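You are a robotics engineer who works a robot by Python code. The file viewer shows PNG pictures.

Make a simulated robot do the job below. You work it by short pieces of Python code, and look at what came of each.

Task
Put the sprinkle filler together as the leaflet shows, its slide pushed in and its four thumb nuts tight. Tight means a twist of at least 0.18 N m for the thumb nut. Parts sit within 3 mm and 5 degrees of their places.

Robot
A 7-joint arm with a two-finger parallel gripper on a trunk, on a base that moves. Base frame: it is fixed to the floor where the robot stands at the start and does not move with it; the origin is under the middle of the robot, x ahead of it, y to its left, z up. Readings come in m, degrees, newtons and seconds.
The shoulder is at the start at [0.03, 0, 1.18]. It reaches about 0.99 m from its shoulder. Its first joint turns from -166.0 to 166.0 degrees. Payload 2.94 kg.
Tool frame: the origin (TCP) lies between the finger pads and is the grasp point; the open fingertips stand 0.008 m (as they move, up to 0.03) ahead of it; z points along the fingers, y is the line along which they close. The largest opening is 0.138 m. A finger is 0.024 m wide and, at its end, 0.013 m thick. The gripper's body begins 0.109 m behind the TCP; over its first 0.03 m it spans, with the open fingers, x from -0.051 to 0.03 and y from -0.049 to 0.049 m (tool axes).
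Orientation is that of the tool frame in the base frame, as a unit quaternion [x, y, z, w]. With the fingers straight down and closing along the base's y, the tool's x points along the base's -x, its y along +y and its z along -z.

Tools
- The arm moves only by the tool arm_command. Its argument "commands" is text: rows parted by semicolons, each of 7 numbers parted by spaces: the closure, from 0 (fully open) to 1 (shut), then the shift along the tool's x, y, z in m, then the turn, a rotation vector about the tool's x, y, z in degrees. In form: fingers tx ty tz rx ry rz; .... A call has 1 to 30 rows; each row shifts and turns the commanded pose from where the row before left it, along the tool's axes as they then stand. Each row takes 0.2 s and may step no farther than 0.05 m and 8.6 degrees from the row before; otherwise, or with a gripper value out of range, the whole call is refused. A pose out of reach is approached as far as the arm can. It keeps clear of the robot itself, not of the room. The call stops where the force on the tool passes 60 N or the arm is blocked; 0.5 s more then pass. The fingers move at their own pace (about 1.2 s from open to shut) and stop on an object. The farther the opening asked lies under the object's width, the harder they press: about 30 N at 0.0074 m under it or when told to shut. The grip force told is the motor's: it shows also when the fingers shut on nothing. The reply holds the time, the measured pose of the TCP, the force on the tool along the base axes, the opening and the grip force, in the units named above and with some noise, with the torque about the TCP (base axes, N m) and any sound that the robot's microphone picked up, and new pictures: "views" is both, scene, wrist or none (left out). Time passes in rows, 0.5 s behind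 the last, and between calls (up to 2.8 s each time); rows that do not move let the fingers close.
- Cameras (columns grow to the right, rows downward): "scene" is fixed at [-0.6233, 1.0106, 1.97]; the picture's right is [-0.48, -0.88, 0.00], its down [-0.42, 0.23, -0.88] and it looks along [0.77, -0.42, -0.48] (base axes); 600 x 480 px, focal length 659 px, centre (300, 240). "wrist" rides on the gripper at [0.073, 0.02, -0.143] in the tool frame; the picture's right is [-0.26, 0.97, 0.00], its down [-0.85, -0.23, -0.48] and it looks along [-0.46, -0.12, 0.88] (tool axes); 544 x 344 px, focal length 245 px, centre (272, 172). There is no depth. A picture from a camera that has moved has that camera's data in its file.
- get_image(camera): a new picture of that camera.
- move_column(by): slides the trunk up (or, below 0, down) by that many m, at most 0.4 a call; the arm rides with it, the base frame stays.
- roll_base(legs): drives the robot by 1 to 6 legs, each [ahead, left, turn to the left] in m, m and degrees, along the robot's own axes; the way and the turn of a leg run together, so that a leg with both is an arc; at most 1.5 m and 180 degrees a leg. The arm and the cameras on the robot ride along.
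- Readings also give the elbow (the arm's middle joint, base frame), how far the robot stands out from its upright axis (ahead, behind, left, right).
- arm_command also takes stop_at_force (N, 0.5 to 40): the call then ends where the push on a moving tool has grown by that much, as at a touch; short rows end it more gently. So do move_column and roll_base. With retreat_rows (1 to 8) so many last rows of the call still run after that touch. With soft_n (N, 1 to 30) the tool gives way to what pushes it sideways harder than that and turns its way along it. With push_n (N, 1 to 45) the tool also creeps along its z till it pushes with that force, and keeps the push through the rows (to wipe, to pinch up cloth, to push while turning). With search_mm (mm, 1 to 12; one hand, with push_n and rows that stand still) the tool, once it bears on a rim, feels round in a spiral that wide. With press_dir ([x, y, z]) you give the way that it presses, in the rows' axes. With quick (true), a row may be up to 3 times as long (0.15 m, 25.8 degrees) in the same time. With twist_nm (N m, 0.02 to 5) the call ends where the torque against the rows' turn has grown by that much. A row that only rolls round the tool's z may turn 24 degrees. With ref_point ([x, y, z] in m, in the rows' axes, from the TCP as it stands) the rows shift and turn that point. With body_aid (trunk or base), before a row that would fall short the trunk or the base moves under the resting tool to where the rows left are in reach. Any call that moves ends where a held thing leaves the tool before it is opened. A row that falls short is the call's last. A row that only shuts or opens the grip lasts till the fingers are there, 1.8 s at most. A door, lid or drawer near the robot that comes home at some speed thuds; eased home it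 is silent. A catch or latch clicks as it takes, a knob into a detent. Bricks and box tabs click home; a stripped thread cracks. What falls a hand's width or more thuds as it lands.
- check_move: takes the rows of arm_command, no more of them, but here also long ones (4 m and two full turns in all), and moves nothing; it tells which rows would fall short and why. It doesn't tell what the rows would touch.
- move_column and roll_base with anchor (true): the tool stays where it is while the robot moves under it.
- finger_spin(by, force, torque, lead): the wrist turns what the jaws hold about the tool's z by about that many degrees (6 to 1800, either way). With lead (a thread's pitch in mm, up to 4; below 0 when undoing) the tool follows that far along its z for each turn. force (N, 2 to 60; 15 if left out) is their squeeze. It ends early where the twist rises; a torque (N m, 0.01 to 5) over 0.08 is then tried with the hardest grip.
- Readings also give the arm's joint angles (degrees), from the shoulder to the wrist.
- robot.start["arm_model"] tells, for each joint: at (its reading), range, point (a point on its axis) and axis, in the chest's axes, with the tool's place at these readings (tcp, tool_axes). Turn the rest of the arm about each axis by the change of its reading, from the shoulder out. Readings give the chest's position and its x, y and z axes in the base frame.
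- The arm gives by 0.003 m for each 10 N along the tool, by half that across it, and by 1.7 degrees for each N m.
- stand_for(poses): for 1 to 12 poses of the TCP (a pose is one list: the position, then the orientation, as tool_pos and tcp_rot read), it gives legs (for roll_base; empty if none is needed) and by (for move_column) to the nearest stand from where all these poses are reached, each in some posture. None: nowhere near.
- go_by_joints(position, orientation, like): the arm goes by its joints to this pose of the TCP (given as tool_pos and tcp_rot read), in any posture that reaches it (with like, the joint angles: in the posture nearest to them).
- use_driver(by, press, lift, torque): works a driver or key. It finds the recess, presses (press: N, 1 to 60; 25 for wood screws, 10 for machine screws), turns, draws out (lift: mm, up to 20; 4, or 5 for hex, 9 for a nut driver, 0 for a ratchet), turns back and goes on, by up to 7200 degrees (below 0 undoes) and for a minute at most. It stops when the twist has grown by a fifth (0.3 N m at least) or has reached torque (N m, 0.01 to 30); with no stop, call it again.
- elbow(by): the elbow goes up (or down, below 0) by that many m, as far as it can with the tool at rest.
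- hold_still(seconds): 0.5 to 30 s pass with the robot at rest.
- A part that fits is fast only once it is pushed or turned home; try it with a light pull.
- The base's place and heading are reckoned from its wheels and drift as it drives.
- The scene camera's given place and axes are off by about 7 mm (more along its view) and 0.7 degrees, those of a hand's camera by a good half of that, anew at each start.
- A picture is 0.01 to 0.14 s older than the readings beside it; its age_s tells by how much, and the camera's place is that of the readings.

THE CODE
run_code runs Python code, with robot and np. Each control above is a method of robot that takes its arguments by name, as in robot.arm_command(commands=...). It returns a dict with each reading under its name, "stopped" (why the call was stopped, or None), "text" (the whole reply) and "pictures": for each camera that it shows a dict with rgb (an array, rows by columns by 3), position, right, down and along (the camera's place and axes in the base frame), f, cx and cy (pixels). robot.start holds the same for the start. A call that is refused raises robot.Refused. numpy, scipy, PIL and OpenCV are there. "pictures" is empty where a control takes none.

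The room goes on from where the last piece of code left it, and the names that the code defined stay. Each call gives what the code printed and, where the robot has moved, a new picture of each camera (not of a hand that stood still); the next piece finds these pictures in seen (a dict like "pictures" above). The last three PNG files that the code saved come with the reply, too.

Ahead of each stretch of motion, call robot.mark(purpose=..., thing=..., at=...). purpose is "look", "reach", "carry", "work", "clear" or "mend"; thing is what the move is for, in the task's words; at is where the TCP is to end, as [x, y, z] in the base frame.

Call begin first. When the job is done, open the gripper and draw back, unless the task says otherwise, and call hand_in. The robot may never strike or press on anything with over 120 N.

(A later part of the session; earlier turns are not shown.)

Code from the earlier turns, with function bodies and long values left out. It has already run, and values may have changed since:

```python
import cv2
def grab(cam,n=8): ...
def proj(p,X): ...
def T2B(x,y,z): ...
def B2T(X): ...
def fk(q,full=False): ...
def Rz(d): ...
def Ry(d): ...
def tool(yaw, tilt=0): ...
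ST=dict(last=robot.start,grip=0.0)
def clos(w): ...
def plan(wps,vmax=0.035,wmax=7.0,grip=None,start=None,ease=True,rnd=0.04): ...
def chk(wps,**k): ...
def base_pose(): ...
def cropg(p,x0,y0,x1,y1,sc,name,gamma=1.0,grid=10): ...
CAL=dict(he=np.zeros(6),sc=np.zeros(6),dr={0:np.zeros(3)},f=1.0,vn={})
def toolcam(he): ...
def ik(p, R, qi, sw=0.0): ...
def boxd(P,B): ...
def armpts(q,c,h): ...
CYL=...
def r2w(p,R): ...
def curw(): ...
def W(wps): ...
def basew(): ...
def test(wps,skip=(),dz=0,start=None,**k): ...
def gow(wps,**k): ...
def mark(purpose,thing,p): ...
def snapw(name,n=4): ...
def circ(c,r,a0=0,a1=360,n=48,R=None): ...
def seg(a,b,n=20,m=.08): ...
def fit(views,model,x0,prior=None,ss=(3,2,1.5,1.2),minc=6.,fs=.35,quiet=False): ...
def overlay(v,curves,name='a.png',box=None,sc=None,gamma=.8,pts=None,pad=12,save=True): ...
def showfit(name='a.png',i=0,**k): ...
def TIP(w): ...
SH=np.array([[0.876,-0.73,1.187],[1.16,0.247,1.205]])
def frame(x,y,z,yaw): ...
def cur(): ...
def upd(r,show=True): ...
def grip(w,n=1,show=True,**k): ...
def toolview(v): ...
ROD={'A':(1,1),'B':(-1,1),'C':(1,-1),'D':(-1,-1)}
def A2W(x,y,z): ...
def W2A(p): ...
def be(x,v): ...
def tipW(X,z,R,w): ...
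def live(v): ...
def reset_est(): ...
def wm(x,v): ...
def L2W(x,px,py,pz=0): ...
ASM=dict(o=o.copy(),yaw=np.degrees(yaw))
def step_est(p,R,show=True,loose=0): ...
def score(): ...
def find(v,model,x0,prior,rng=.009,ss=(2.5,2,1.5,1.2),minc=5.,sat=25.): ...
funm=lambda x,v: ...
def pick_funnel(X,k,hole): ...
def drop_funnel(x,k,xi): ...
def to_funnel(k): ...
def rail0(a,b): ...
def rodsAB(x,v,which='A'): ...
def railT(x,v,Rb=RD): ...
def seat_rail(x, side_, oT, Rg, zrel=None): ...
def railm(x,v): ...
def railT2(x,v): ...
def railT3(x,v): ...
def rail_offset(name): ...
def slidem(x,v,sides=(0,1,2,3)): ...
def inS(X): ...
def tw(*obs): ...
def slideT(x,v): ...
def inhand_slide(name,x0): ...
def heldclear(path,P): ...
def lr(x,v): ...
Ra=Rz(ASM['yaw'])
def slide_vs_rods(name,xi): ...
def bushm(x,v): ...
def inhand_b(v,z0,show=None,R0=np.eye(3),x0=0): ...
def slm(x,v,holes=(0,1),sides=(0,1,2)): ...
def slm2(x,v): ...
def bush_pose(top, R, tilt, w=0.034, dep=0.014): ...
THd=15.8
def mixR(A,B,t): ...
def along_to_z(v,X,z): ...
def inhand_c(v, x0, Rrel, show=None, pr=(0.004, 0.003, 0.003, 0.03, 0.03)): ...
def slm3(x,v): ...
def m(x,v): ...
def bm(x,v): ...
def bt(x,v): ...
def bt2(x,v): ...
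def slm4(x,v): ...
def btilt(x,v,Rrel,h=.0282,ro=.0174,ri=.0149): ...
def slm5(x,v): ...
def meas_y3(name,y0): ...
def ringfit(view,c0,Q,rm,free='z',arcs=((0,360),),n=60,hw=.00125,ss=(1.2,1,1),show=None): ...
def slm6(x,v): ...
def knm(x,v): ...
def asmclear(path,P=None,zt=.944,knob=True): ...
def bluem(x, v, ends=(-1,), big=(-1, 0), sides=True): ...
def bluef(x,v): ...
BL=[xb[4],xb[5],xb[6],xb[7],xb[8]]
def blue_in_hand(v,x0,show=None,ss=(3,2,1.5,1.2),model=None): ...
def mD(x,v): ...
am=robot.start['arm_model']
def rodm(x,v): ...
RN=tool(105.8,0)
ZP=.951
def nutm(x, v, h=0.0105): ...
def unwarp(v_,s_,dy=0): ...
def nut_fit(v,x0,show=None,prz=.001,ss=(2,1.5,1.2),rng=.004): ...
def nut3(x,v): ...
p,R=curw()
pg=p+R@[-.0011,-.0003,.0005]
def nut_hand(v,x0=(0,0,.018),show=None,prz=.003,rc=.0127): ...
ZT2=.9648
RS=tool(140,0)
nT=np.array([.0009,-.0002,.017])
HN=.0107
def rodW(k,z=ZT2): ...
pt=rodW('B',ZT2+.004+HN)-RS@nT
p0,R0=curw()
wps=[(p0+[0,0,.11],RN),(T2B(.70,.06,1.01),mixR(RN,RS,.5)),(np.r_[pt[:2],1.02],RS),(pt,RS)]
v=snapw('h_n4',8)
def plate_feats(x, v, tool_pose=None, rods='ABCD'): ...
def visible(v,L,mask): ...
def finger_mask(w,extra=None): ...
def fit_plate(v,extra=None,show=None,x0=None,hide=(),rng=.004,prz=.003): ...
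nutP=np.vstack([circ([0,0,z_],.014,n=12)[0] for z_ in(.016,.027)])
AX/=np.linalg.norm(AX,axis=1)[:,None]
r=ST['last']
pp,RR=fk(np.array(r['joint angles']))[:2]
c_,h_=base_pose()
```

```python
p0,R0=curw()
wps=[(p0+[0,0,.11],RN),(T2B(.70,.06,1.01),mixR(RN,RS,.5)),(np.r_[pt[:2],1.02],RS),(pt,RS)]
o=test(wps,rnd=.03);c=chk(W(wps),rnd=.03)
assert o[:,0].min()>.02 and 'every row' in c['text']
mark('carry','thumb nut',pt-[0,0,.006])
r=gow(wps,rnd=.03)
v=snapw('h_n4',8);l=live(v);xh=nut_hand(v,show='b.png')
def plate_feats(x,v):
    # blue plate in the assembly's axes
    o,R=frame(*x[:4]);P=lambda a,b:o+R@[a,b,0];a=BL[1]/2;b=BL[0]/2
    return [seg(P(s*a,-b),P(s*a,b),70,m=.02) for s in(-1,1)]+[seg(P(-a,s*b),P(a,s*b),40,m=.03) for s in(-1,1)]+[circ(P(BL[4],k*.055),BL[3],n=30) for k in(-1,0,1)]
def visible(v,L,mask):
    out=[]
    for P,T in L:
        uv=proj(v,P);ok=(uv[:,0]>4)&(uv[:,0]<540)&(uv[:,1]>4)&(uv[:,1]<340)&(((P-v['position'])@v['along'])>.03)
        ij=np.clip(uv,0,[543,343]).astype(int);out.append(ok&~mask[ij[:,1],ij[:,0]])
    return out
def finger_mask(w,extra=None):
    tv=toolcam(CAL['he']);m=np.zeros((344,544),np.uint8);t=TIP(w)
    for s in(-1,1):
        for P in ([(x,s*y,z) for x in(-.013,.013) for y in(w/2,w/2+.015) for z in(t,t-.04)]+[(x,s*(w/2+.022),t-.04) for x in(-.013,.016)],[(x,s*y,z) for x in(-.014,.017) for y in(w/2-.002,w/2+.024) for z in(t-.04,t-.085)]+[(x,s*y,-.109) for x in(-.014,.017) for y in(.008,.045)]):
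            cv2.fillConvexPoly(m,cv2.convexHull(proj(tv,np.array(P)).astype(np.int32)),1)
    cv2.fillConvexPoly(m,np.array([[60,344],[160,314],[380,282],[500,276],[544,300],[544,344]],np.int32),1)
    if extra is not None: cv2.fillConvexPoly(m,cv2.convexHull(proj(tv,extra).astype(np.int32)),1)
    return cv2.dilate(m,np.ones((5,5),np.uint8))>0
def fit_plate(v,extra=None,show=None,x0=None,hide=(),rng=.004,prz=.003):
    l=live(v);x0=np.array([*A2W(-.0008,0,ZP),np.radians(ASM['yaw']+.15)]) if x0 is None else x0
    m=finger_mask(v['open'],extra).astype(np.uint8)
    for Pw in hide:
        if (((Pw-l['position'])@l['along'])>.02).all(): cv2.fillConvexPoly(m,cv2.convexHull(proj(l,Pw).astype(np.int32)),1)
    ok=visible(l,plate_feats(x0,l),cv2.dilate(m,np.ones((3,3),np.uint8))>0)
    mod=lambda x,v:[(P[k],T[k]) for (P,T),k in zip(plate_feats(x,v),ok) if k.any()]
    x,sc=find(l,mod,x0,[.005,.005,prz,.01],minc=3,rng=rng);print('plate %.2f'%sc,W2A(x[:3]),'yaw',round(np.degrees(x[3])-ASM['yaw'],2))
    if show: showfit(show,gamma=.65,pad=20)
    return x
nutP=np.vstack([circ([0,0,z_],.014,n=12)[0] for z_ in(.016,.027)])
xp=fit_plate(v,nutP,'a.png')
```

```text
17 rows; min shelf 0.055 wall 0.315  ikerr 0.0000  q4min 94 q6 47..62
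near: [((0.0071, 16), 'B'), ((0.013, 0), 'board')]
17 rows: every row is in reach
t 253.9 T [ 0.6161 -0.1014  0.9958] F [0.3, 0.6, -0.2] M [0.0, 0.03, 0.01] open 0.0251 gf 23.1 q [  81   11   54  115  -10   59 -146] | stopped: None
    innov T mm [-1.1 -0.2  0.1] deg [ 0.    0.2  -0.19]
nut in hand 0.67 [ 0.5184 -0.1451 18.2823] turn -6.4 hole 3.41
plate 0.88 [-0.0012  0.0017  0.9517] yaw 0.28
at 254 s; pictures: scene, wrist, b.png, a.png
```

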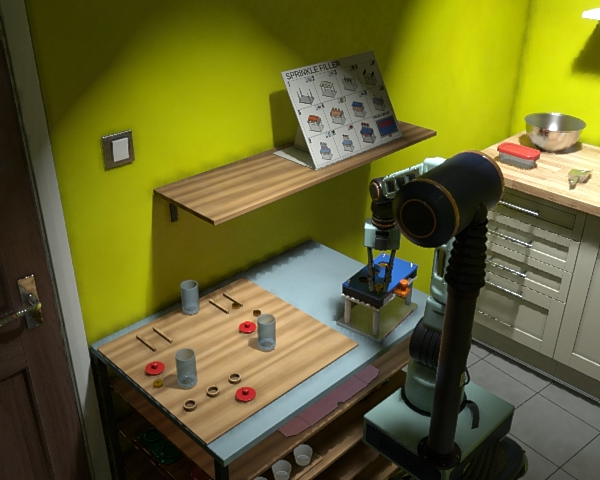

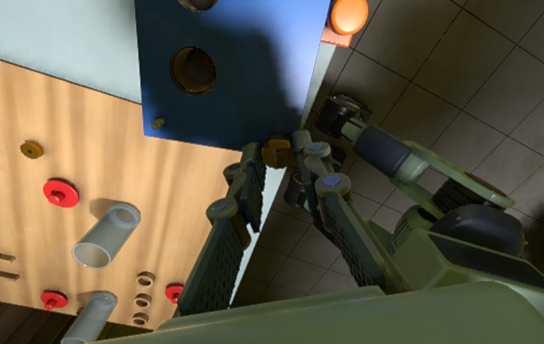

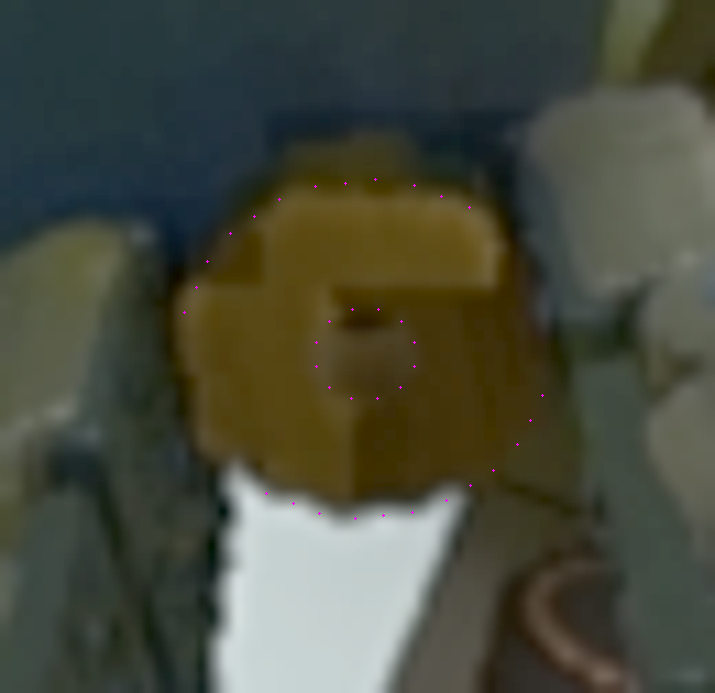

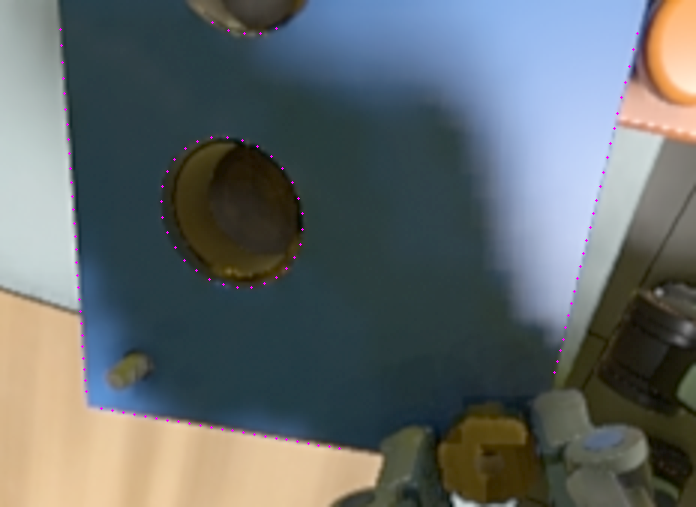

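```python
nT=np.array([.0008,-.00015,.0174])
ROFF=np.array([.0003,.0007])
def rod_from(xp,k): return L2W(xp,ROD[k][0]*.048+ROFF[0],ROD[k][1]*.097+ROFF[1],.0136)
p,R=curw();rod=rod_from(xp,'B');nb=p+R@(nT+[0,0,HN]);print('nut bottom - rod',(W2A(nb)-W2A(rod))*1e3)
# check on the visible rod
zz=fit([l],lambda x,v:[circ([x[0],x[1],rod[2]],.0025,n=16)],rod_from(xp,'A')[:2],prior=[.001,.001],ss=(1.5,1.2,1),minc=2);print('rod A off',Ra.T@np.r_[zz-rod_from(xp,'A')[:2],0]*1e3)
d=rod-nb;pa=p+np.r_[d[:2],0];pe=pa+[0,0,d[2]-.005]
r=gow([(pa,R),(pe,R)],vmax=.0012,stop_at_force=2.5,rnd=.0002)
v=snapw('i_n4',8);l=live(v);xh=nut_hand(v,show='b.png');xp=fit_plate(v,nutP,x0=xp)
p,R=curw();rod=rod_from(xp,'B');nb=p+R@(nT+[0,0,HN]);print('nut bottom - rod',(W2A(nb)-W2A(rod))*1e3)
```

```text
nut bottom - rod [ 0.5573 -1.3564  3.1624]
fit n=11/16 med 0.08 px rod A off [-0.4211 -0.6973  0.    ]
t 255.9 T [ 0.6156 -0.099   0.9931] F [0.5, 0.1, -1.3] M [-0.06, 0.02, -0.01] open 0.0251 gf 23.2 q [  81   11   54  116  -10   58 -145] | stopped: stopped in row 8: the force on the tool changed by as much as was asked; the commanded pose now lies on the row's line, as far along as the tool got
    innov T mm [-0.6  0.8  0. ] deg [ 0.06  0.11 -0.19]
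nut in hand 0.75 [ 0.6781  0.0596 17.7735] turn 22.7 hole 3.32
plate 0.85 [-0.0013  0.0013  0.9515] yaw 0.25
nut bottom - rod [-0.0342  0.555  -0.1664]
at 256 s; pictures: scene, wrist, b.png
```

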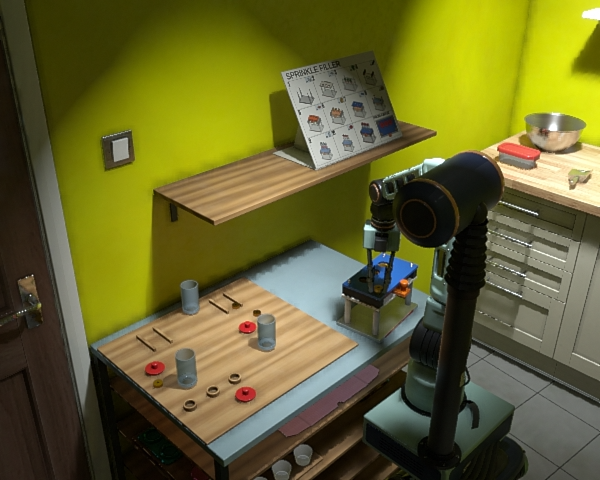

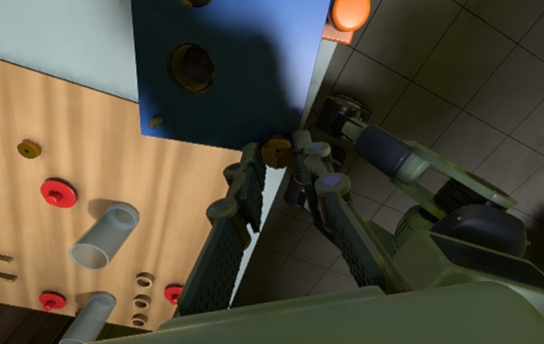

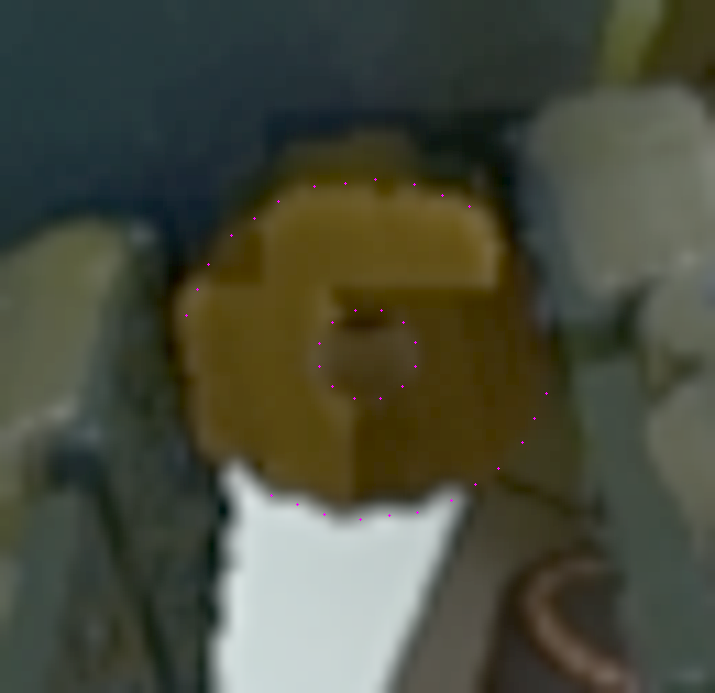

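```python
mark('work','thumb nut',p-[0,0,.012])
dT=R.T@Ra@np.array([-.0002,-.0008,0]);g=ST['grip']
rows=['%.4f %.5f %.5f 0 0 0 0'%(g,dT[0],dT[1])]+['%.4f 0 0 0 0 0 %d'%(g,a) for a in (0,10,20,24,24,24,18,0,0)]
r=upd(robot.arm_command(commands=';'.join(rows),push_n=3,twist_nm=.1));reset_est()
def nut_state(name,k,xp0,show=None):
    v=snapw(name,8);xh=nut_hand(v,nT,show=show);xp=fit_plate(v,nutP,x0=xp0,show='a.png' if show else None)
    p,R=curw();rod=rod_from(xp,k);print('rod tip in tool',R.T@(rod-p)*1e3,'tool lean',np.degrees(Ra.T@R[:,2])[:2]);return xh,xp
xh,xp2=nut_state('t_n4','B',xp,'b.png')
```

```text
t 258.4 T [ 0.616  -0.1019  0.9854] F [5.97, -3.0, 1.2] M [-0.02, -0.09, -0.11] open 0.0248 gf 17.2 q [ 63   9  34 116  -6  56 -30] | stopped: None
nut in hand 0.97 [ 0.1673 -0.0212 15.5808] turn -11.5 hole 3.2
plate 0.86 [-0.0016 -0.0001  0.9529] yaw 0.11
rod tip in tool [-0.0422  0.0244 19.6351] tool lean [ 0.4286 -0.1983]
at 258 s; pictures: scene, wrist, b.png, a.png
```

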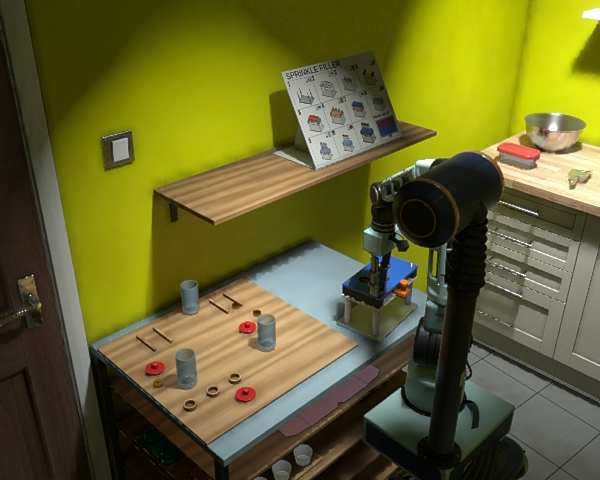

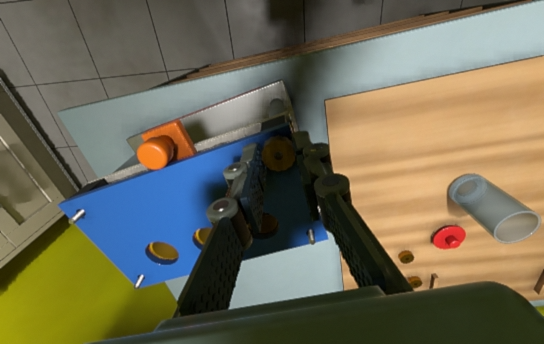

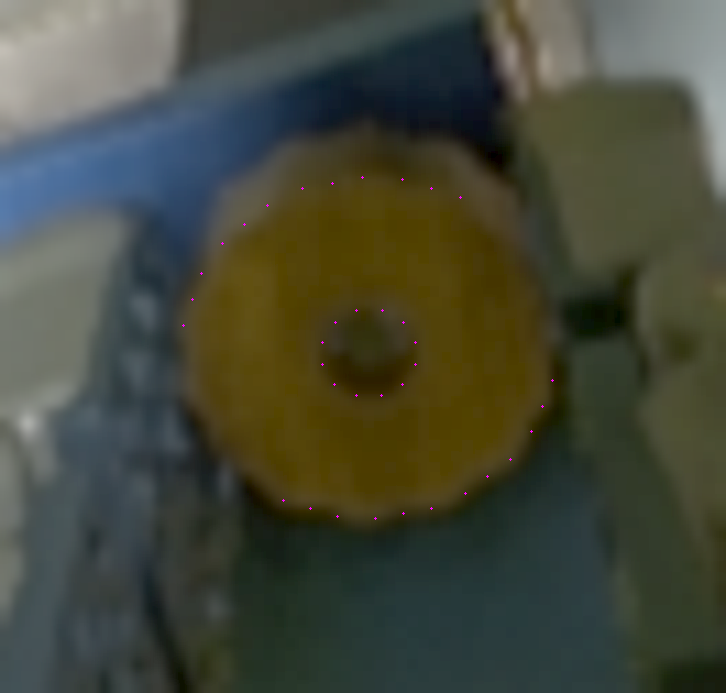

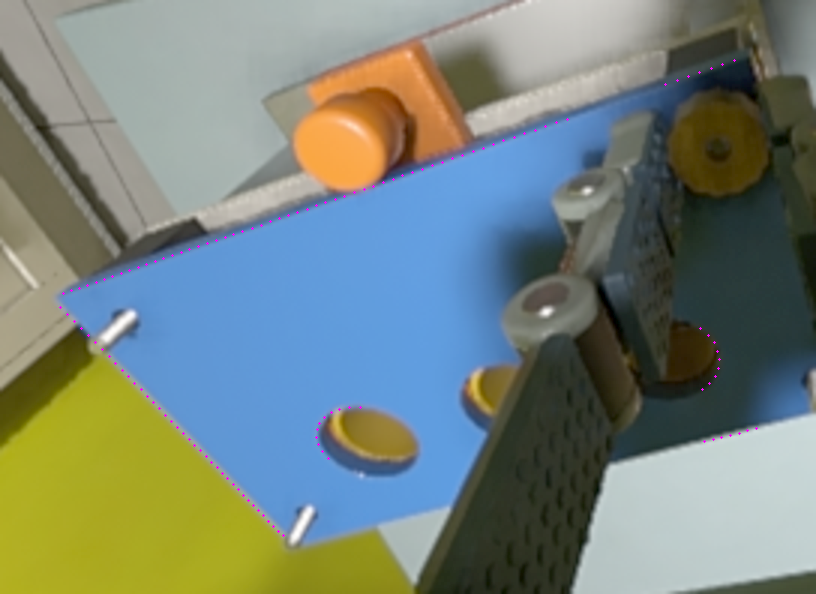

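```python
def relieve(F,k=.00015):
    p,R=curw();pr,Rr=cur();d=np.r_[np.array(F[:2])*k,0]
    return upd(robot.arm_command(commands='%.4f %.5f %.5f %.5f 0 0 0;'%(ST['grip'],*(Rr.T@d))+';'.join(['%.4f 0 0 0 0 0 0'%ST['grip']]*2)))
r=relieve([6,-3])
r=upd(robot.finger_spin(by=720,force=15,torque=.26,lead=1.0));reset_est();ST['grip']=clos(r['opening'])
xh,xp2=nut_state('t_n4b','B',xp2,'b.png')
```

```text
t 259.1 T [ 0.616  -0.1019  0.9854] F [3.84, -1.84, 1.71] M [-0.06, -0.11, -0.09] open 0.0248 gf 17.3 q [ 63   9  34 116  -6  56 -30] | stopped: None
t 295.4 T [ 0.6169 -0.102   0.9831] F [0.04, -0.08, 0.27] M [0.01, 0.03, 0.0] open 0.0369 gf 0.1 q [ 22   8 -10 116   2  56 143] | stopped: None
    fingers rolled: 720.0 | strokes: 5
nut in hand 0.81 [ 0.243   0.0052 14.9223] turn 5.6 hole 2.01
plate 0.82 [-0.0029  0.      0.9519] yaw 0.17
rod tip in tool [-1.3179 -0.27   17.8748] tool lean [ 0.0176 -0.0442]
at 295 s; pictures: scene, wrist, b.png, a.png
```

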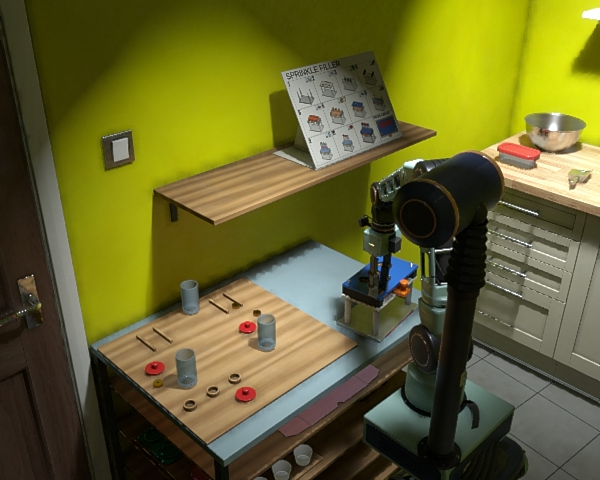

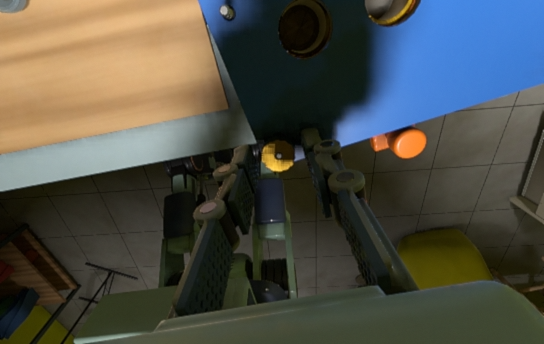

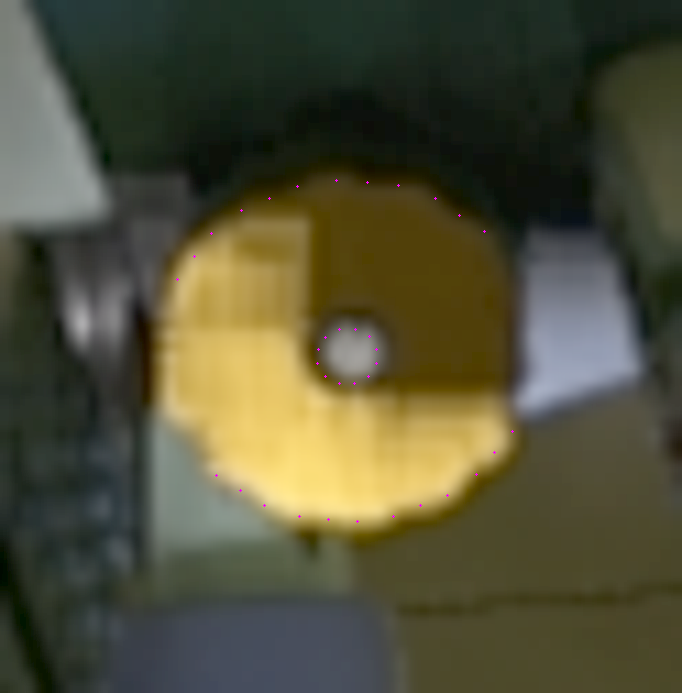

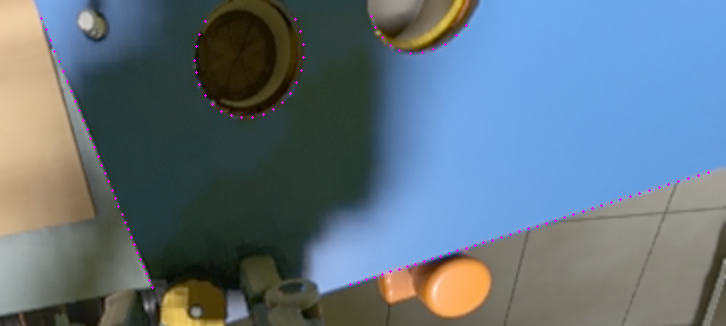

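```python
r=upd(robot.finger_spin(by=1620,force=15,torque=.26,lead=1.0));reset_est();ST['grip']=clos(r['opening']);print(r['text'])
xh,xp2=nut_state('t_n4c','B',xp2,'b.png')
s=grab('scene',6);cropg(s,330,230,430,330,9,'c.png')
```

```text
t 353.4 T [ 0.6178 -0.1012  0.9814] F [0.15, -0.02, -0.21] M [-0.02, -0.02, 0.0] open 0.0361 gf 0.0 q [ 21   8 -11 117   1  55   1] | stopped: the twist at the wrist rose to the torque asked for
    fingers rolled: 734.0 | strokes: 7
clock: 353.4
tool_pos: [0.622, 0.0708, 0.9814]
tcp_rot: [0.153, 0.988, -0.004, 0.007]
ft_force: [0.2, 0.4, 0.4]
mean force: [0.15, -0.02, -0.21]
wrist_torque: [-0.02, -0.02, 0.0]
opening: 0.0361
gripper_force: 0.0
joint angles: [21.0, 7.6, -10.9, 117.1, 1.4, 54.7, 1.2]
elbow: [0.3216, 0.1596, 1.4223]
trunk travel left (down, up): [-0.291, 0.163]
robot x, y, heading: [0.2142, 0.1612, 16.3]
stands out: [0.415, 0.283, 0.283, 0.283]
chest position: [0.2145, 0.1648, 1.0698]
chest axes: [[0.9607, 0.2777, 0.0], [-0.2777, 0.9607, 0.0], [0.0, 0.0, 1.0]]
fingers rolled: 734.0
strokes: 7
stopped: the twist at the wrist rose to the torque asked for
nut in hand 0.88 [-0.1299 -0.1483 15.4434] turn 14.2 hole 1.96
plate 0.94 [-0.0023  0.0002  0.9536] yaw 0.41
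rod tip in tool [ 1.295  -0.6762 14.76  ] tool lean [ 0.4133 -0.7482]
at 353 s; pictures: scene, wrist, b.png, a.png, c.png
```

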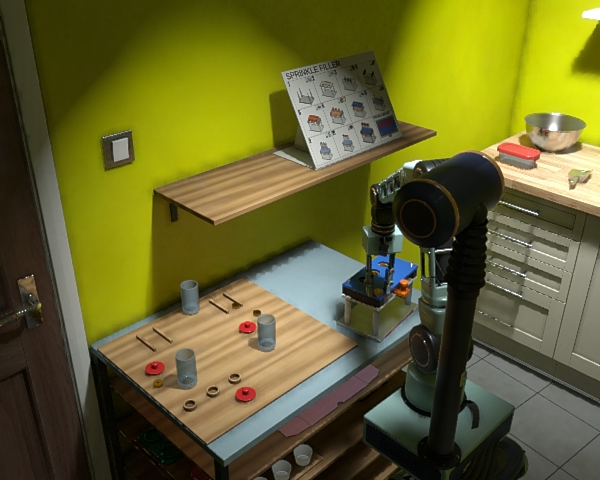

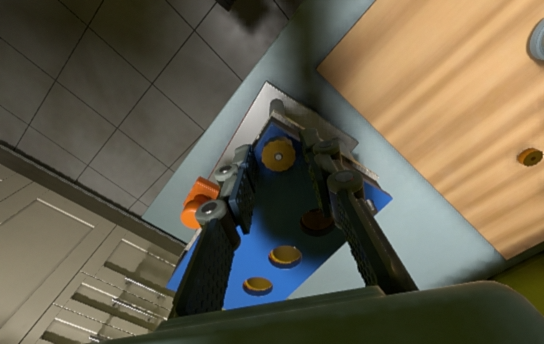

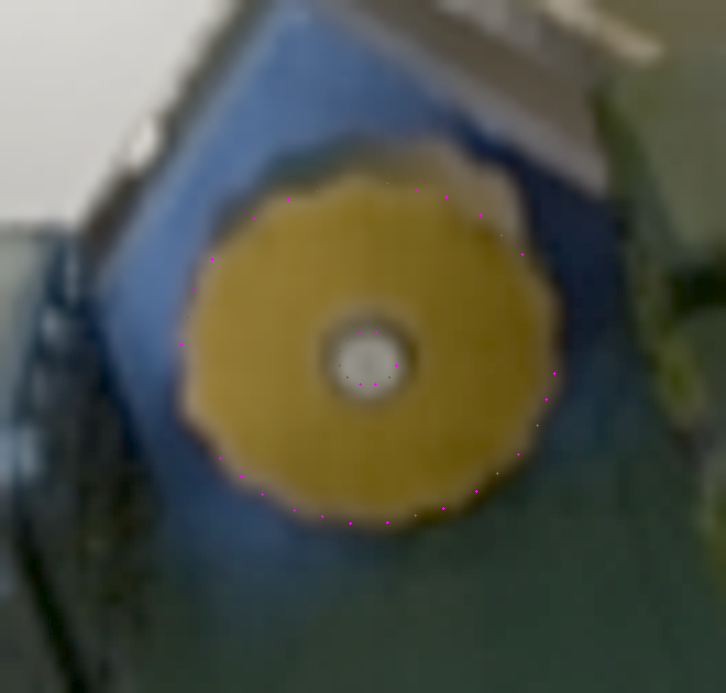

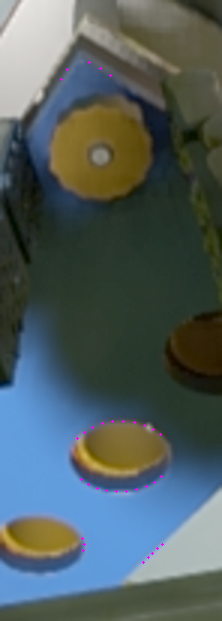

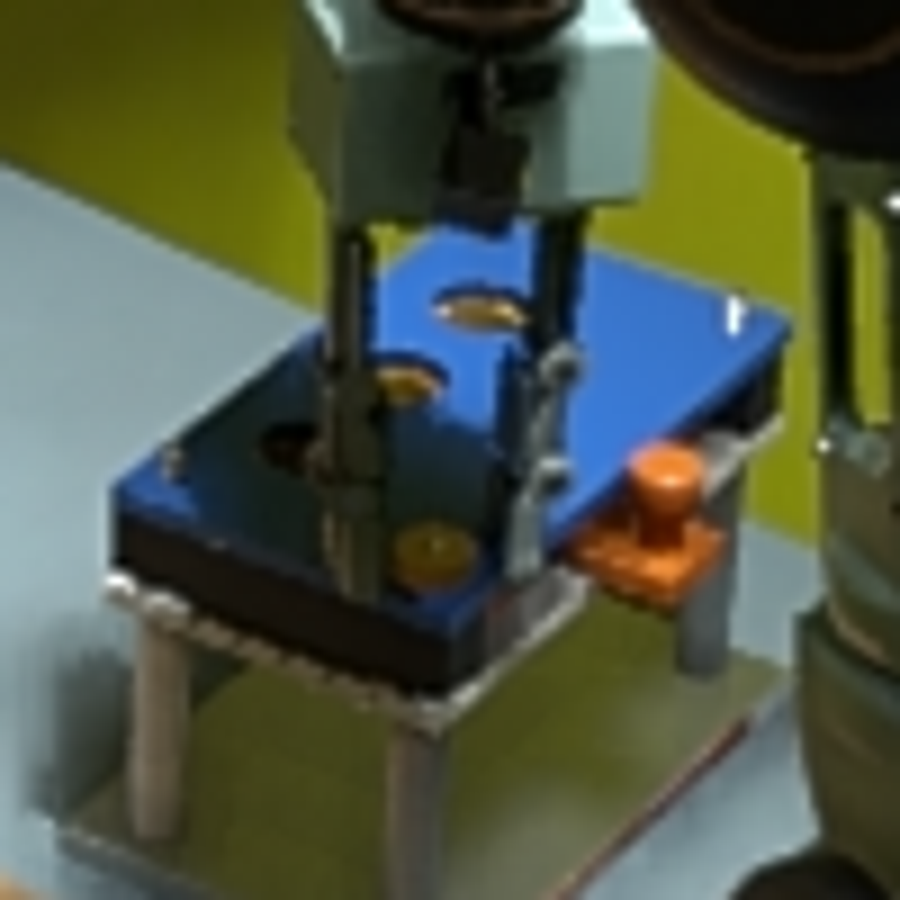

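```python
R1=tool(THd,0)
N2=T2B(.9245,.075,.8225)
ph=np.r_[N2[:2],.8412+.013]
p0,R0=curw();print(np.degrees(np.arctan2(-R0[1,0],-R0[0,0])))
wps=[(p0+[0,0,.035],R0,clos(.037)),(T2B(.73,0.0,1.0),mixR(R0,R1,.7),clos(.04)),(T2B(.80,.05,.885),R1,clos(.04)),(T2B(.86,.068,.860),R1,clos(.04)),(ph,R1,clos(.04))]
o=test(wps);chk(W(wps));print(np.round(o[:,0],3));asmclear(plan(wps,start=(p0,R0))[0][1:],zt=.965)
```

```text
-18.271791773893487
16 rows; min shelf 0.002 wall 0.171  ikerr 0.0000  q4min 60 q6 52..65
near: [((0.0077, 14), 'n2'), ((0.0129, 14), 'l1'), ((0.0132, 15), 'board'), ((0.0146, 0), 'B')]
16 rows: every row is in reach
[0.193 0.187 0.166 0.143 0.121 0.1   0.084 0.077 0.066 0.058 0.046 0.032 0.024 0.014 0.005 0.002]
{'asm': (0.0128, 3), 'knob': (0.0701, 0)}
at 353 s; pictures: scene, wrist
```

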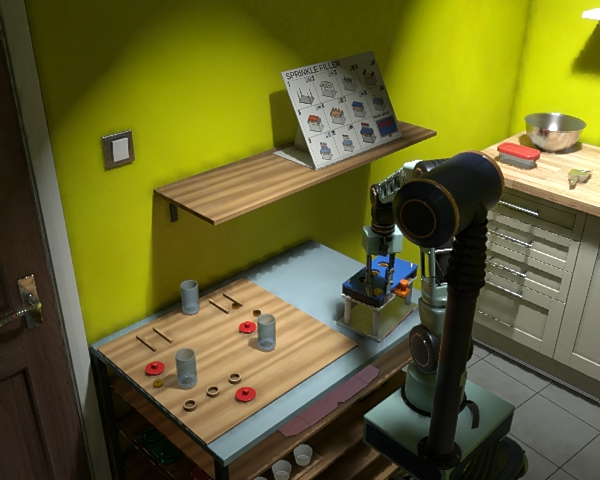

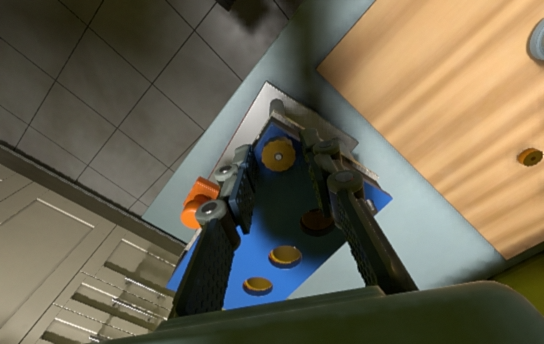

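```python
for t in (6,10,14,18):
    R_=tool(THd,t);pg=tipW(N2,.8118+.001+.012*np.sin(np.radians(t))-.003,R_,.025)
    print('n2',t,end=' ');test([(pg+[0,0,.014],R_,clos(.04)),(pg,R_,clos(.036))],start=(pg+T2B(-.06,0,.02),R_),grip=clos(.04),skip=('n2',))
N3=T2B(.998,.095,.8225)
def tilted(yaw,t,az=THd): return Rz(az)@Ry(-t)@Rz(-az)@tool(yaw,0)
for yaw in (THd+98,THd-82):
  for t in (2,3,4,5,6,8):
    R_=tilted(yaw,t);pg=tipW(N3,.8118+.001+.03*np.sin(np.radians(t))-.003,R_,.025)
    print('n3',yaw,t,end=' ');test([(pg+[0,0,.013],R_,clos(.036)),(pg,R_,clos(.036))],start=(pg+T2B(-.02,0,.013),R_),grip=clos(.036),skip=('n3',))
N1=T2B(.867,.467,.8225)
for t in (0,3):
    R_=tool(THd+30,t);pg=tipW(N1,.8118,R_,.025);print('n1',t,end=' ');test([(pg+[0,0,.014],R_,clos(.04)),(pg,R_,clos(.036))],start=(pg+T2B(-.03,-.02,.1),R_),grip=clos(.04),skip=('n1',))
print(B2T(r2w(np.array(ST['last']['chest position']),np.eye(3))[0]))
```

```text
n2 6 5 rows; min shelf 0.017 wall 0.186  ikerr 0.0000  q4min 71 q6 47..53
near: [((-0.0019, 4), 'board'), ((0.01, 1), 'l1')]
n2 10 5 rows; min shelf 0.029 wall 0.196  ikerr 0.0000  q4min 77 q6 40..45
near: [((-0.0019, 4), 'board'), ((0.01, 1), 'l1')]
n2 14 5 rows; min shelf 0.041 wall 0.207  ikerr 0.0000  q4min 83 q6 33..38
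near: [((-0.0019, 4), 'board'), ((0.01, 1), 'l1')]
n2 18 5 rows; min shelf 0.057 wall 0.217  ikerr 0.0000  q4min 89 q6 26..31
near: [((-0.0019, 4), 'board'), ((0.01, 1), 'l1')]
n3 113.8 2 3 rows; min shelf 0.006 wall 0.098  ikerr 0.0000  q4min 19 q6 76..82
near: [((-0.0019, 2), 'board'), ((0.0043, 1), 'sR'), ((0.0178, 1), 'sL'), ((0.0195, 0), 'n2')]
n3 113.8 3 3 rows; min shelf 0.003 wall 0.101  ikerr 0.0000  q4min 27 q6 73..77
near: [((-0.002, 2), 'board'), ((0.0043, 1), 'sR'), ((0.0178, 1), 'sL'), ((0.0195, 0), 'n2')]
n3 113.8 4 3 rows; min shelf 0.001 wall 0.103  ikerr 0.0000  q4min 32 q6 70..74
near: [((-0.002, 2), 'board'), ((0.0043, 1), 'sR'), ((0.0178, 1), 'sL'), ((0.0195, 0), 'n2')]
n3 113.8 5 3 rows; min shelf 0.000 wall 0.106  ikerr 0.0000  q4min 36 q6 68..71
near: [((-0.0021, 2), 'board'), ((0.0043, 1), 'sR'), ((0.0178, 1), 'sL'), ((0.0196, 0), 'n2')]
n3 113.8 6 3 rows; min shelf 0.001 wall 0.108  ikerr 0.0000  q4min 40 q6 65..68
near: [((-0.0021, 2), 'board'), ((0.0043, 2), 'sR'), ((0.0178, 2), 'sL'), ((0.0196, 0), 'n2')]
n3 113.8 8 3 rows; min shelf -0.000 wall 0.113  ikerr 0.0000  q4min 46 q6 61..63
near: [((-0.0022, 2), 'board'), ((0.0043, 2), 'sR'), ((0.0178, 2), 'sL'), ((0.0197, 0), 'n2')]
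n3 -66.2 2 3 rows; min shelf 0.006 wall 0.095  ikerr 0.0000  q4min 19 q6 76..82
near: [((-0.0019, 2), 'board'), ((0.0043, 1), 'sR'), ((0.0178, 1), 'sL'), ((0.0195, 0), 'n2')]
n3 -66.2 3 3 rows; min shelf 0.003 wall 0.098  ikerr 0.0000  q4min 27 q6 73..77
near: [((-0.002, 2), 'board'), ((0.0043, 1), 'sR'), ((0.0178, 1), 'sL'), ((0.0195, 0), 'n2')]
n3 -66.2 4 3 rows; min shelf 0.001 wall 0.100  ikerr 0.0000  q4min 32 q6 70..74
near: [((-0.002, 2), 'board'), ((0.0043, 1), 'sR'), ((0.0178, 1), 'sL'), ((0.0195, 0), 'n2')]
n3 -66.2 5 3 rows; min shelf 0.000 wall 0.103  ikerr 0.0000  q4min 36 q6 68..71
near: [((-0.0021, 2), 'board'), ((0.0043, 1), 'sR'), ((0.0178, 1), 'sL'), ((0.0196, 0), 'n2')]
n3 -66.2 6 3 rows; min shelf 0.001 wall 0.105  ikerr 0.0000  q4min 40 q6 65..68
near: [((-0.0021, 2), 'board'), ((0.0043, 2), 'sR'), ((0.0178, 2), 'sL'), ((0.0196, 0), 'n2')]
n3 -66.2 8 3 rows; min shelf -0.000 wall 0.110  ikerr 0.0000  q4min 46 q6 61..63
near: [((-0.0022, 2), 'board'), ((0.0043, 2), 'sR'), ((0.0178, 2), 'sL'), ((0.0197, 0), 'n2')]
n1 0 6 rows; min shelf 0.151 wall 0.210  ikerr 0.0000  q4min 38 q6 74..76
near: [((0.0001, 5), 'board'), ((0.001, 0), 't3'), ((0.0062, 4), 'l2')]
n1 3 6 rows; min shelf 0.146 wall 0.216  ikerr 0.0000  q4min 47 q6 67..70
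near: [((-0.0005, 5), 'board'), ((0.001, 0), 't3'), ((0.0063, 4), 'l2')]
[0.2477 0.1046 1.0698]
at 353 s; pictures: none, as the robot has not moved
```

```python
def probe(name,p,R,dz,w=.036):
    c,h=basew();q=np.array(ST['last']['joint angles'],float);q[:4]=[0,50,0,60]
    q,e=ik(Rz(-h)@(p-c-[0,0,dz]),Rz(-h)@R,q,0);P,r_=armpts(q,c+[0,0,dz],h)
    return '%s %.3f q4 %d e%.0f'%(name,(boxd(P,SH)-r_).min(),q[3],e*1e3)
for dz in (0,-.04,-.06,-.08,-.10,-.13):
    o=[probe('n2',np.r_[N2[:2],.854],R1,dz)]
    for t in (3,5): R_=tilted(THd+98,t);o.append(probe('n3/%d'%t,tipW(N3,.8118+.013,R_,.025),R_,dz))
    o.append(probe('n1',np.r_[N1[:2],.86],tool(45,0),dz))
    o.append(probe('l1',T2B(.889,.144,.875),R1,dz))
    R_=tool(THd+5,30);o.append(probe('t1',T2B(1.07,.203,.905),R_,dz))
    o.append(probe('C',rodW('C',1.02),R1,dz));o.append(probe('lid',A2W(.024,-.055,1.10),R1,dz))
    print(dz,' | '.join(o))
```

```text
0 n2 0.003 q4 59 e0 | n3/3 0.011 q4 26 e0 | n3/5 0.004 q4 36 e0 | n1 0.160 q4 37 e0 | l1 -0.003 q4 71 e0 | t1 -0.009 q4 52 e0 | C 0.087 q4 64 e0 | lid 0.116 q4 67 e0
-0.04 n2 0.009 q4 57 e0 | n3/3 0.023 q4 19 e0 | n3/5 0.013 q4 32 e0 | n1 0.162 q4 33 e0 | l1 -0.000 q4 69 e0 | t1 -0.003 q4 50 e0 | C 0.087 q4 58 e0 | lid 0.116 q4 60 e0
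-0.06 n2 0.012 q4 56 e0 | n3/3 0.030 q4 11 e0 | n3/5 0.019 q4 29 e0 | n1 0.164 q4 30 e0 | l1 0.001 q4 67 e0 | t1 0.000 q4 48 e0 | C 0.087 q4 55 e0 | lid 0.116 q4 55 e0
-0.08 n2 0.014 q4 54 e0 | n3/3 0.031 q4 11 e2 | n3/5 0.025 q4 26 e0 | n1 0.165 q4 27 e0 | l1 0.002 q4 66 e0 | t1 0.004 q4 46 e0 | C 0.087 q4 51 e0 | lid 0.116 q4 51 e0
-0.1 n2 0.017 q4 52 e0 | n3/3 0.031 q4 11 e5 | n3/5 0.031 q4 19 e0 | n1 0.168 q4 20 e0 | l1 0.003 q4 64 e0 | t1 0.007 q4 43 e0 | C 0.087 q4 46 e0 | lid 0.116 q4 45 e0
-0.13 n2 0.021 q4 49 e0 | n3/3 0.033 q4 11 e9 | n3/5 0.032 q4 11 e3 | n1 0.169 q4 11 e3 | l1 0.005 q4 60 e0 | t1 0.011 q4 38 e0 | C 0.087 q4 38 e0 | lid 0.116 q4 33 e0
at 353 s; pictures: none, as the robot has not moved
```

```python
R1t=tool(THd,8)
ph=tipW(N2,.8225+.001,R1t,.04)-T2B(.004,0,0)
pm=T2B(.775,.035,.995)
wA=[(p0+[0,0,.038],R0,clos(.037)),(T2B(.70,-.03,1.015),mixR(R0,R1t,.6),clos(.04)),(pm,R1t,clos(.04))]
wB=[(T2B(.835,.062,.872),R1t,clos(.04)),(ph,R1t,clos(.04))]
o=test(wA,rnd=.025);asmclear(plan(wA,start=(p0,R0),rnd=.025)[0][1:],zt=.965)
o2=test(wB,start=(pm,R1t),dz=-.08,grip=clos(.04));print(np.round(o2[:,0],3),B2T(ph))
if o2[:,0].min()>.02:
    mark('reach','thumb nut',np.r_[N2[:2],.841])
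    r=gow(wA,rnd=.025)
    e0=cur();r=upd(robot.move_column(by=-.08));step_est(e0[0]-[0,0,.08],e0[1],loose=1.);print(r['chest position'])
    r=gow(wB)
    v=snapw('n2h',8);x=nut_fit(v,N2,'b.png',rng=.006)
```

```text
10 rows; min shelf 0.073 wall 0.337  ikerr 0.0000  q4min 101 q6 53..60
near: [((0.0144, 0), 'B')]
{'asm': (0.0197, 0), 'knob': (0.0685, 0)}
7 rows; min shelf 0.027 wall 0.195  ikerr 0.0000  q4min 72 q6 52..58
near: [((0.0088, 6), 'n2'), ((0.01, 6), 'board'), ((0.0124, 5), 'l1')]
[0.089 0.078 0.061 0.045 0.033 0.029 0.027] [0.9164 0.075  0.8524]
t 355.9 T [0.7794 0.0382 0.9944] F [-0.4, -0.4, 0.0] M [-0.01, 0.01, -0.02] open 0.0399 gf 0.1 q [  9  18   1 101   1  53  -9] | stopped: None
    innov T mm [-0.4  1.9 -1.2] deg [-0.12  0.18 -0.02]
t 357.4 T [0.7789 0.0372 0.9138] F [0.4, 0.2, -0.2] M [0.0, -0.01, -0.03] open 0.0399 gf 0.0 q [  9  18   1 101   1  53  -9] | stopped: None
    innov T mm [-0.5  0.3 -0.5] deg [-0.   -0.05 -0.04]
[0.2137, 0.1647, 0.9902]
t 359.2 T [0.9202 0.0795 0.8503] F [0.4, -0.5, -0.7] M [0.01, 0.0, -0.01] open 0.0399 gf 0.1 q [ 3 43  2 71 -1 58 -2] | stopped: None
    innov T mm [ 0.2  0.5 -1.3] deg [-0.12  0.22 -0.06]
nut 0.90 [0.9255 0.0735 0.8225] in tool [-4.8478 -1.613  30.5788] [12.8792  3.5076]
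at 359 s; pictures: scene, wrist, b.png
```

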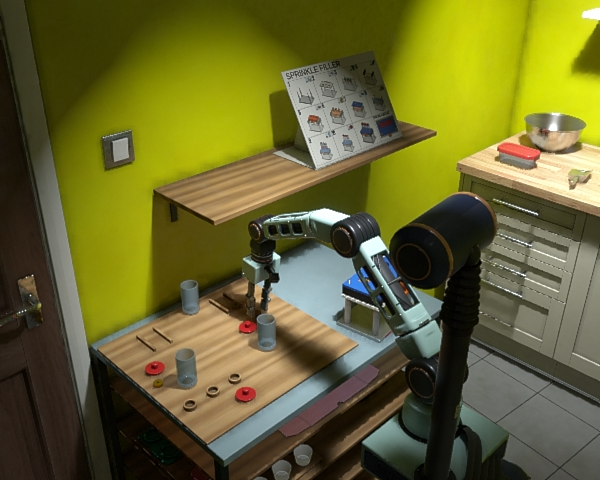

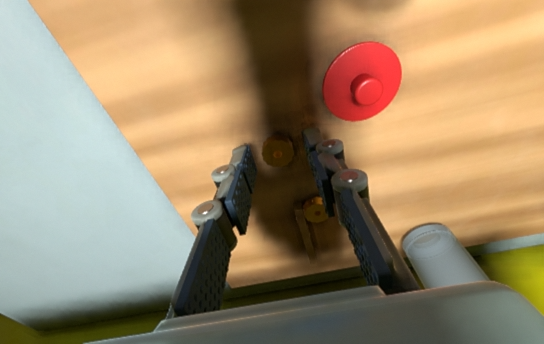

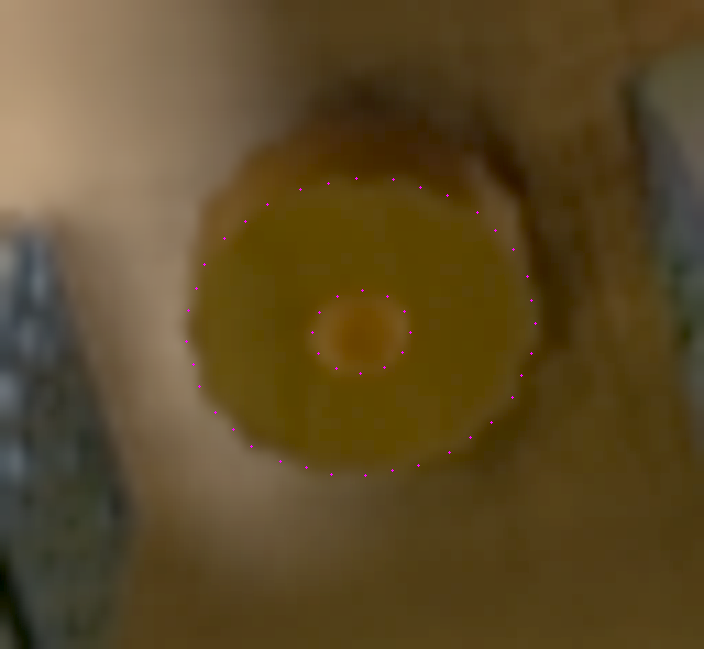

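```python
N2=x[:3].copy();AXC=np.array([-.0010,-.0004])
pg=np.r_[N2[:2],.8410]-R1@np.r_[AXC,0]
wps=[(pg+[0,0,.006]-T2B(.002,0,0),tool(THd,3),clos(.037)),(pg,R1,clos(.036))]
o=test(wps,skip=('n2',),vmax=.005,wmax=3,rnd=.002)
r=gow(wps,vmax=.005,wmax=3,stop_at_force=4,rnd=.002)
v=snapw('n2d',8);x=nut_fit(v,N2,'b.png');xh=nut_hand(v,(0,0,.016))
```

```text
5 rows; min shelf 0.022 wall 0.171  ikerr 0.0000  q4min 56 q6 60..72
near: [((-0.0002, 4), 'board'), ((0.0151, 0), 'l1')]
t 361.0 T [0.9284 0.0787 0.8389] F [-0.5, 0.1, -1.3] M [0.01, -0.02, 0.0] open 0.0361 gf 0.0 q [ 3 52  2 56 -1 72 -2] | stopped: None
    innov T mm [ 0.1  1.3 -1.2] deg [ 0.27 -0.02 -0.09]
nut 0.77 [0.926  0.0734 0.8225] in tool [-1.4568 -0.5238 18.4636] [12.8983  3.5298]
nut in hand 0.75 [-0.7789 -0.3726 16.8943] turn 4.5 hole 3.48
at 361 s; pictures: scene, wrist, b.png
```

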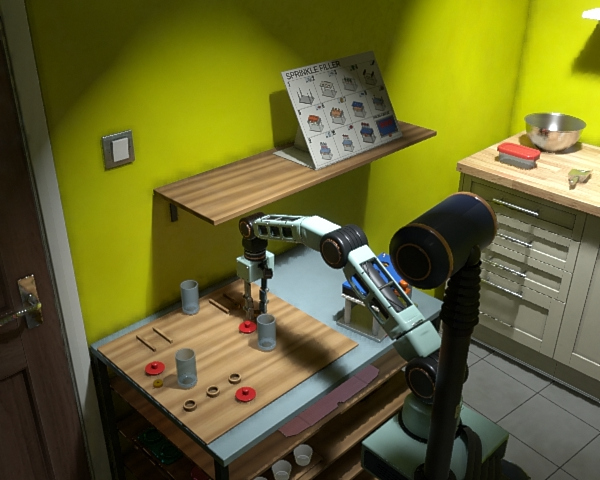

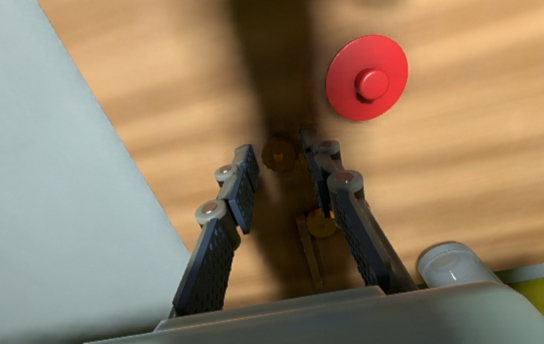

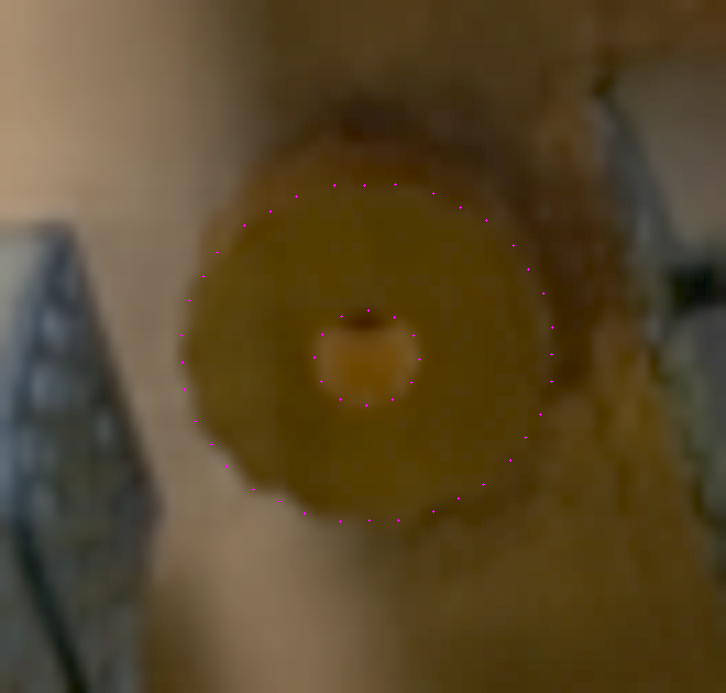

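```python
r=grip(.0185)
v=snapw('g_n2',8);xh=nut_hand(v,(0,0,.016));xh=nut_hand(v,(0,0,.0174),prz=1e-5);nT=xh[:3].copy()
CYL.pop('n2',None);CYL['B']=(*CYL['B'][:2],.013,.9645)
RS=tool(ASM['yaw']+70,0)
def rodW(k,z=ZT2): return A2W(ROD[k][0]*.048-.0012,ROD[k][1]*.097+.0007,z)
pt=rodW('C',ZT2+.004+HN)-RS@nT
p0,R0=curw()
wps=[(p0+T2B(-.006,0,.008),tool(THd,3)),(T2B(.83,.06,.875),tool(THd,6)),(T2B(.79,.0,1.0),mixR(R1,RS,.4)),(np.r_[pt[:2],1.022],RS),(pt,RS)]
o=test(wps,rnd=.025);c=chk(W(wps),rnd=.025);print(np.round(o[:,0],3));asmclear(plan(wps,start=(p0,R0),rnd=.025)[0],zt=.952)
assert o[:,0].min()>.018 and 'every row' in c['text']
mark('carry','thumb nut',pt-[0,0,.011])
r=gow(wps,rnd=.025)
v=snapw('h_n2',8);l=live(v);xh=nut_hand(v,nT,prz=1e-5)
def nuthide(k): return np.vstack([circ(rodW(k,z_),.0145,n=12)[0] for z_ in(ZP,ZT2)])
xp=fit_plate(v,nutP,'a.png',hide=[nuthide('B')])
overlay(l,[circ(L2W(xp,-.048,.097,z_),.0125,n=24) for z_ in(.0025,.0105)],'b.png',pad=14,gamma=.7)
```

```text
t 361.8 T [0.9285 0.0789 0.8389] F [-0.01, 0.28, -0.12] M [0.05, -0.01, -0.03] open 0.0256 gf 23.2 q [ 3 52  2 56 -1 72 -2] | stopped: None
nut in hand 0.71 [-0.874  -0.1497 16.8982] turn 25.7 hole 3.46
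nut in hand 0.72 [-1.0008 -0.1461 17.4   ] turn -0.3 hole 3.5
19 rows; min shelf 0.015 wall 0.183  ikerr 0.0000  q4min 53 q6 55..90
near: [((0.006, 0), 'board'), ((0.0062, 18), 'C')]
19 rows: every row is in reach
[0.021 0.023 0.03  0.046 0.045 0.038 0.035 0.028 0.015 0.019 0.024 0.031 0.038 0.046 0.054 0.064 0.073 0.078 0.078]
{'asm': (0.0155, 18), 'knob': (0.1231, 15)}
Traceback (most recent call last):
  File "code164", line 10, in <module>
    assert o[:,0].min()>.018 and 'every row' in c['text']
           ^^^^^^^^^^^^^^^^^^^^^^^^^^^^^^^^^^^^^^^^^^^^^^
AssertionError
at 362 s; pictures: scene, wrist
```

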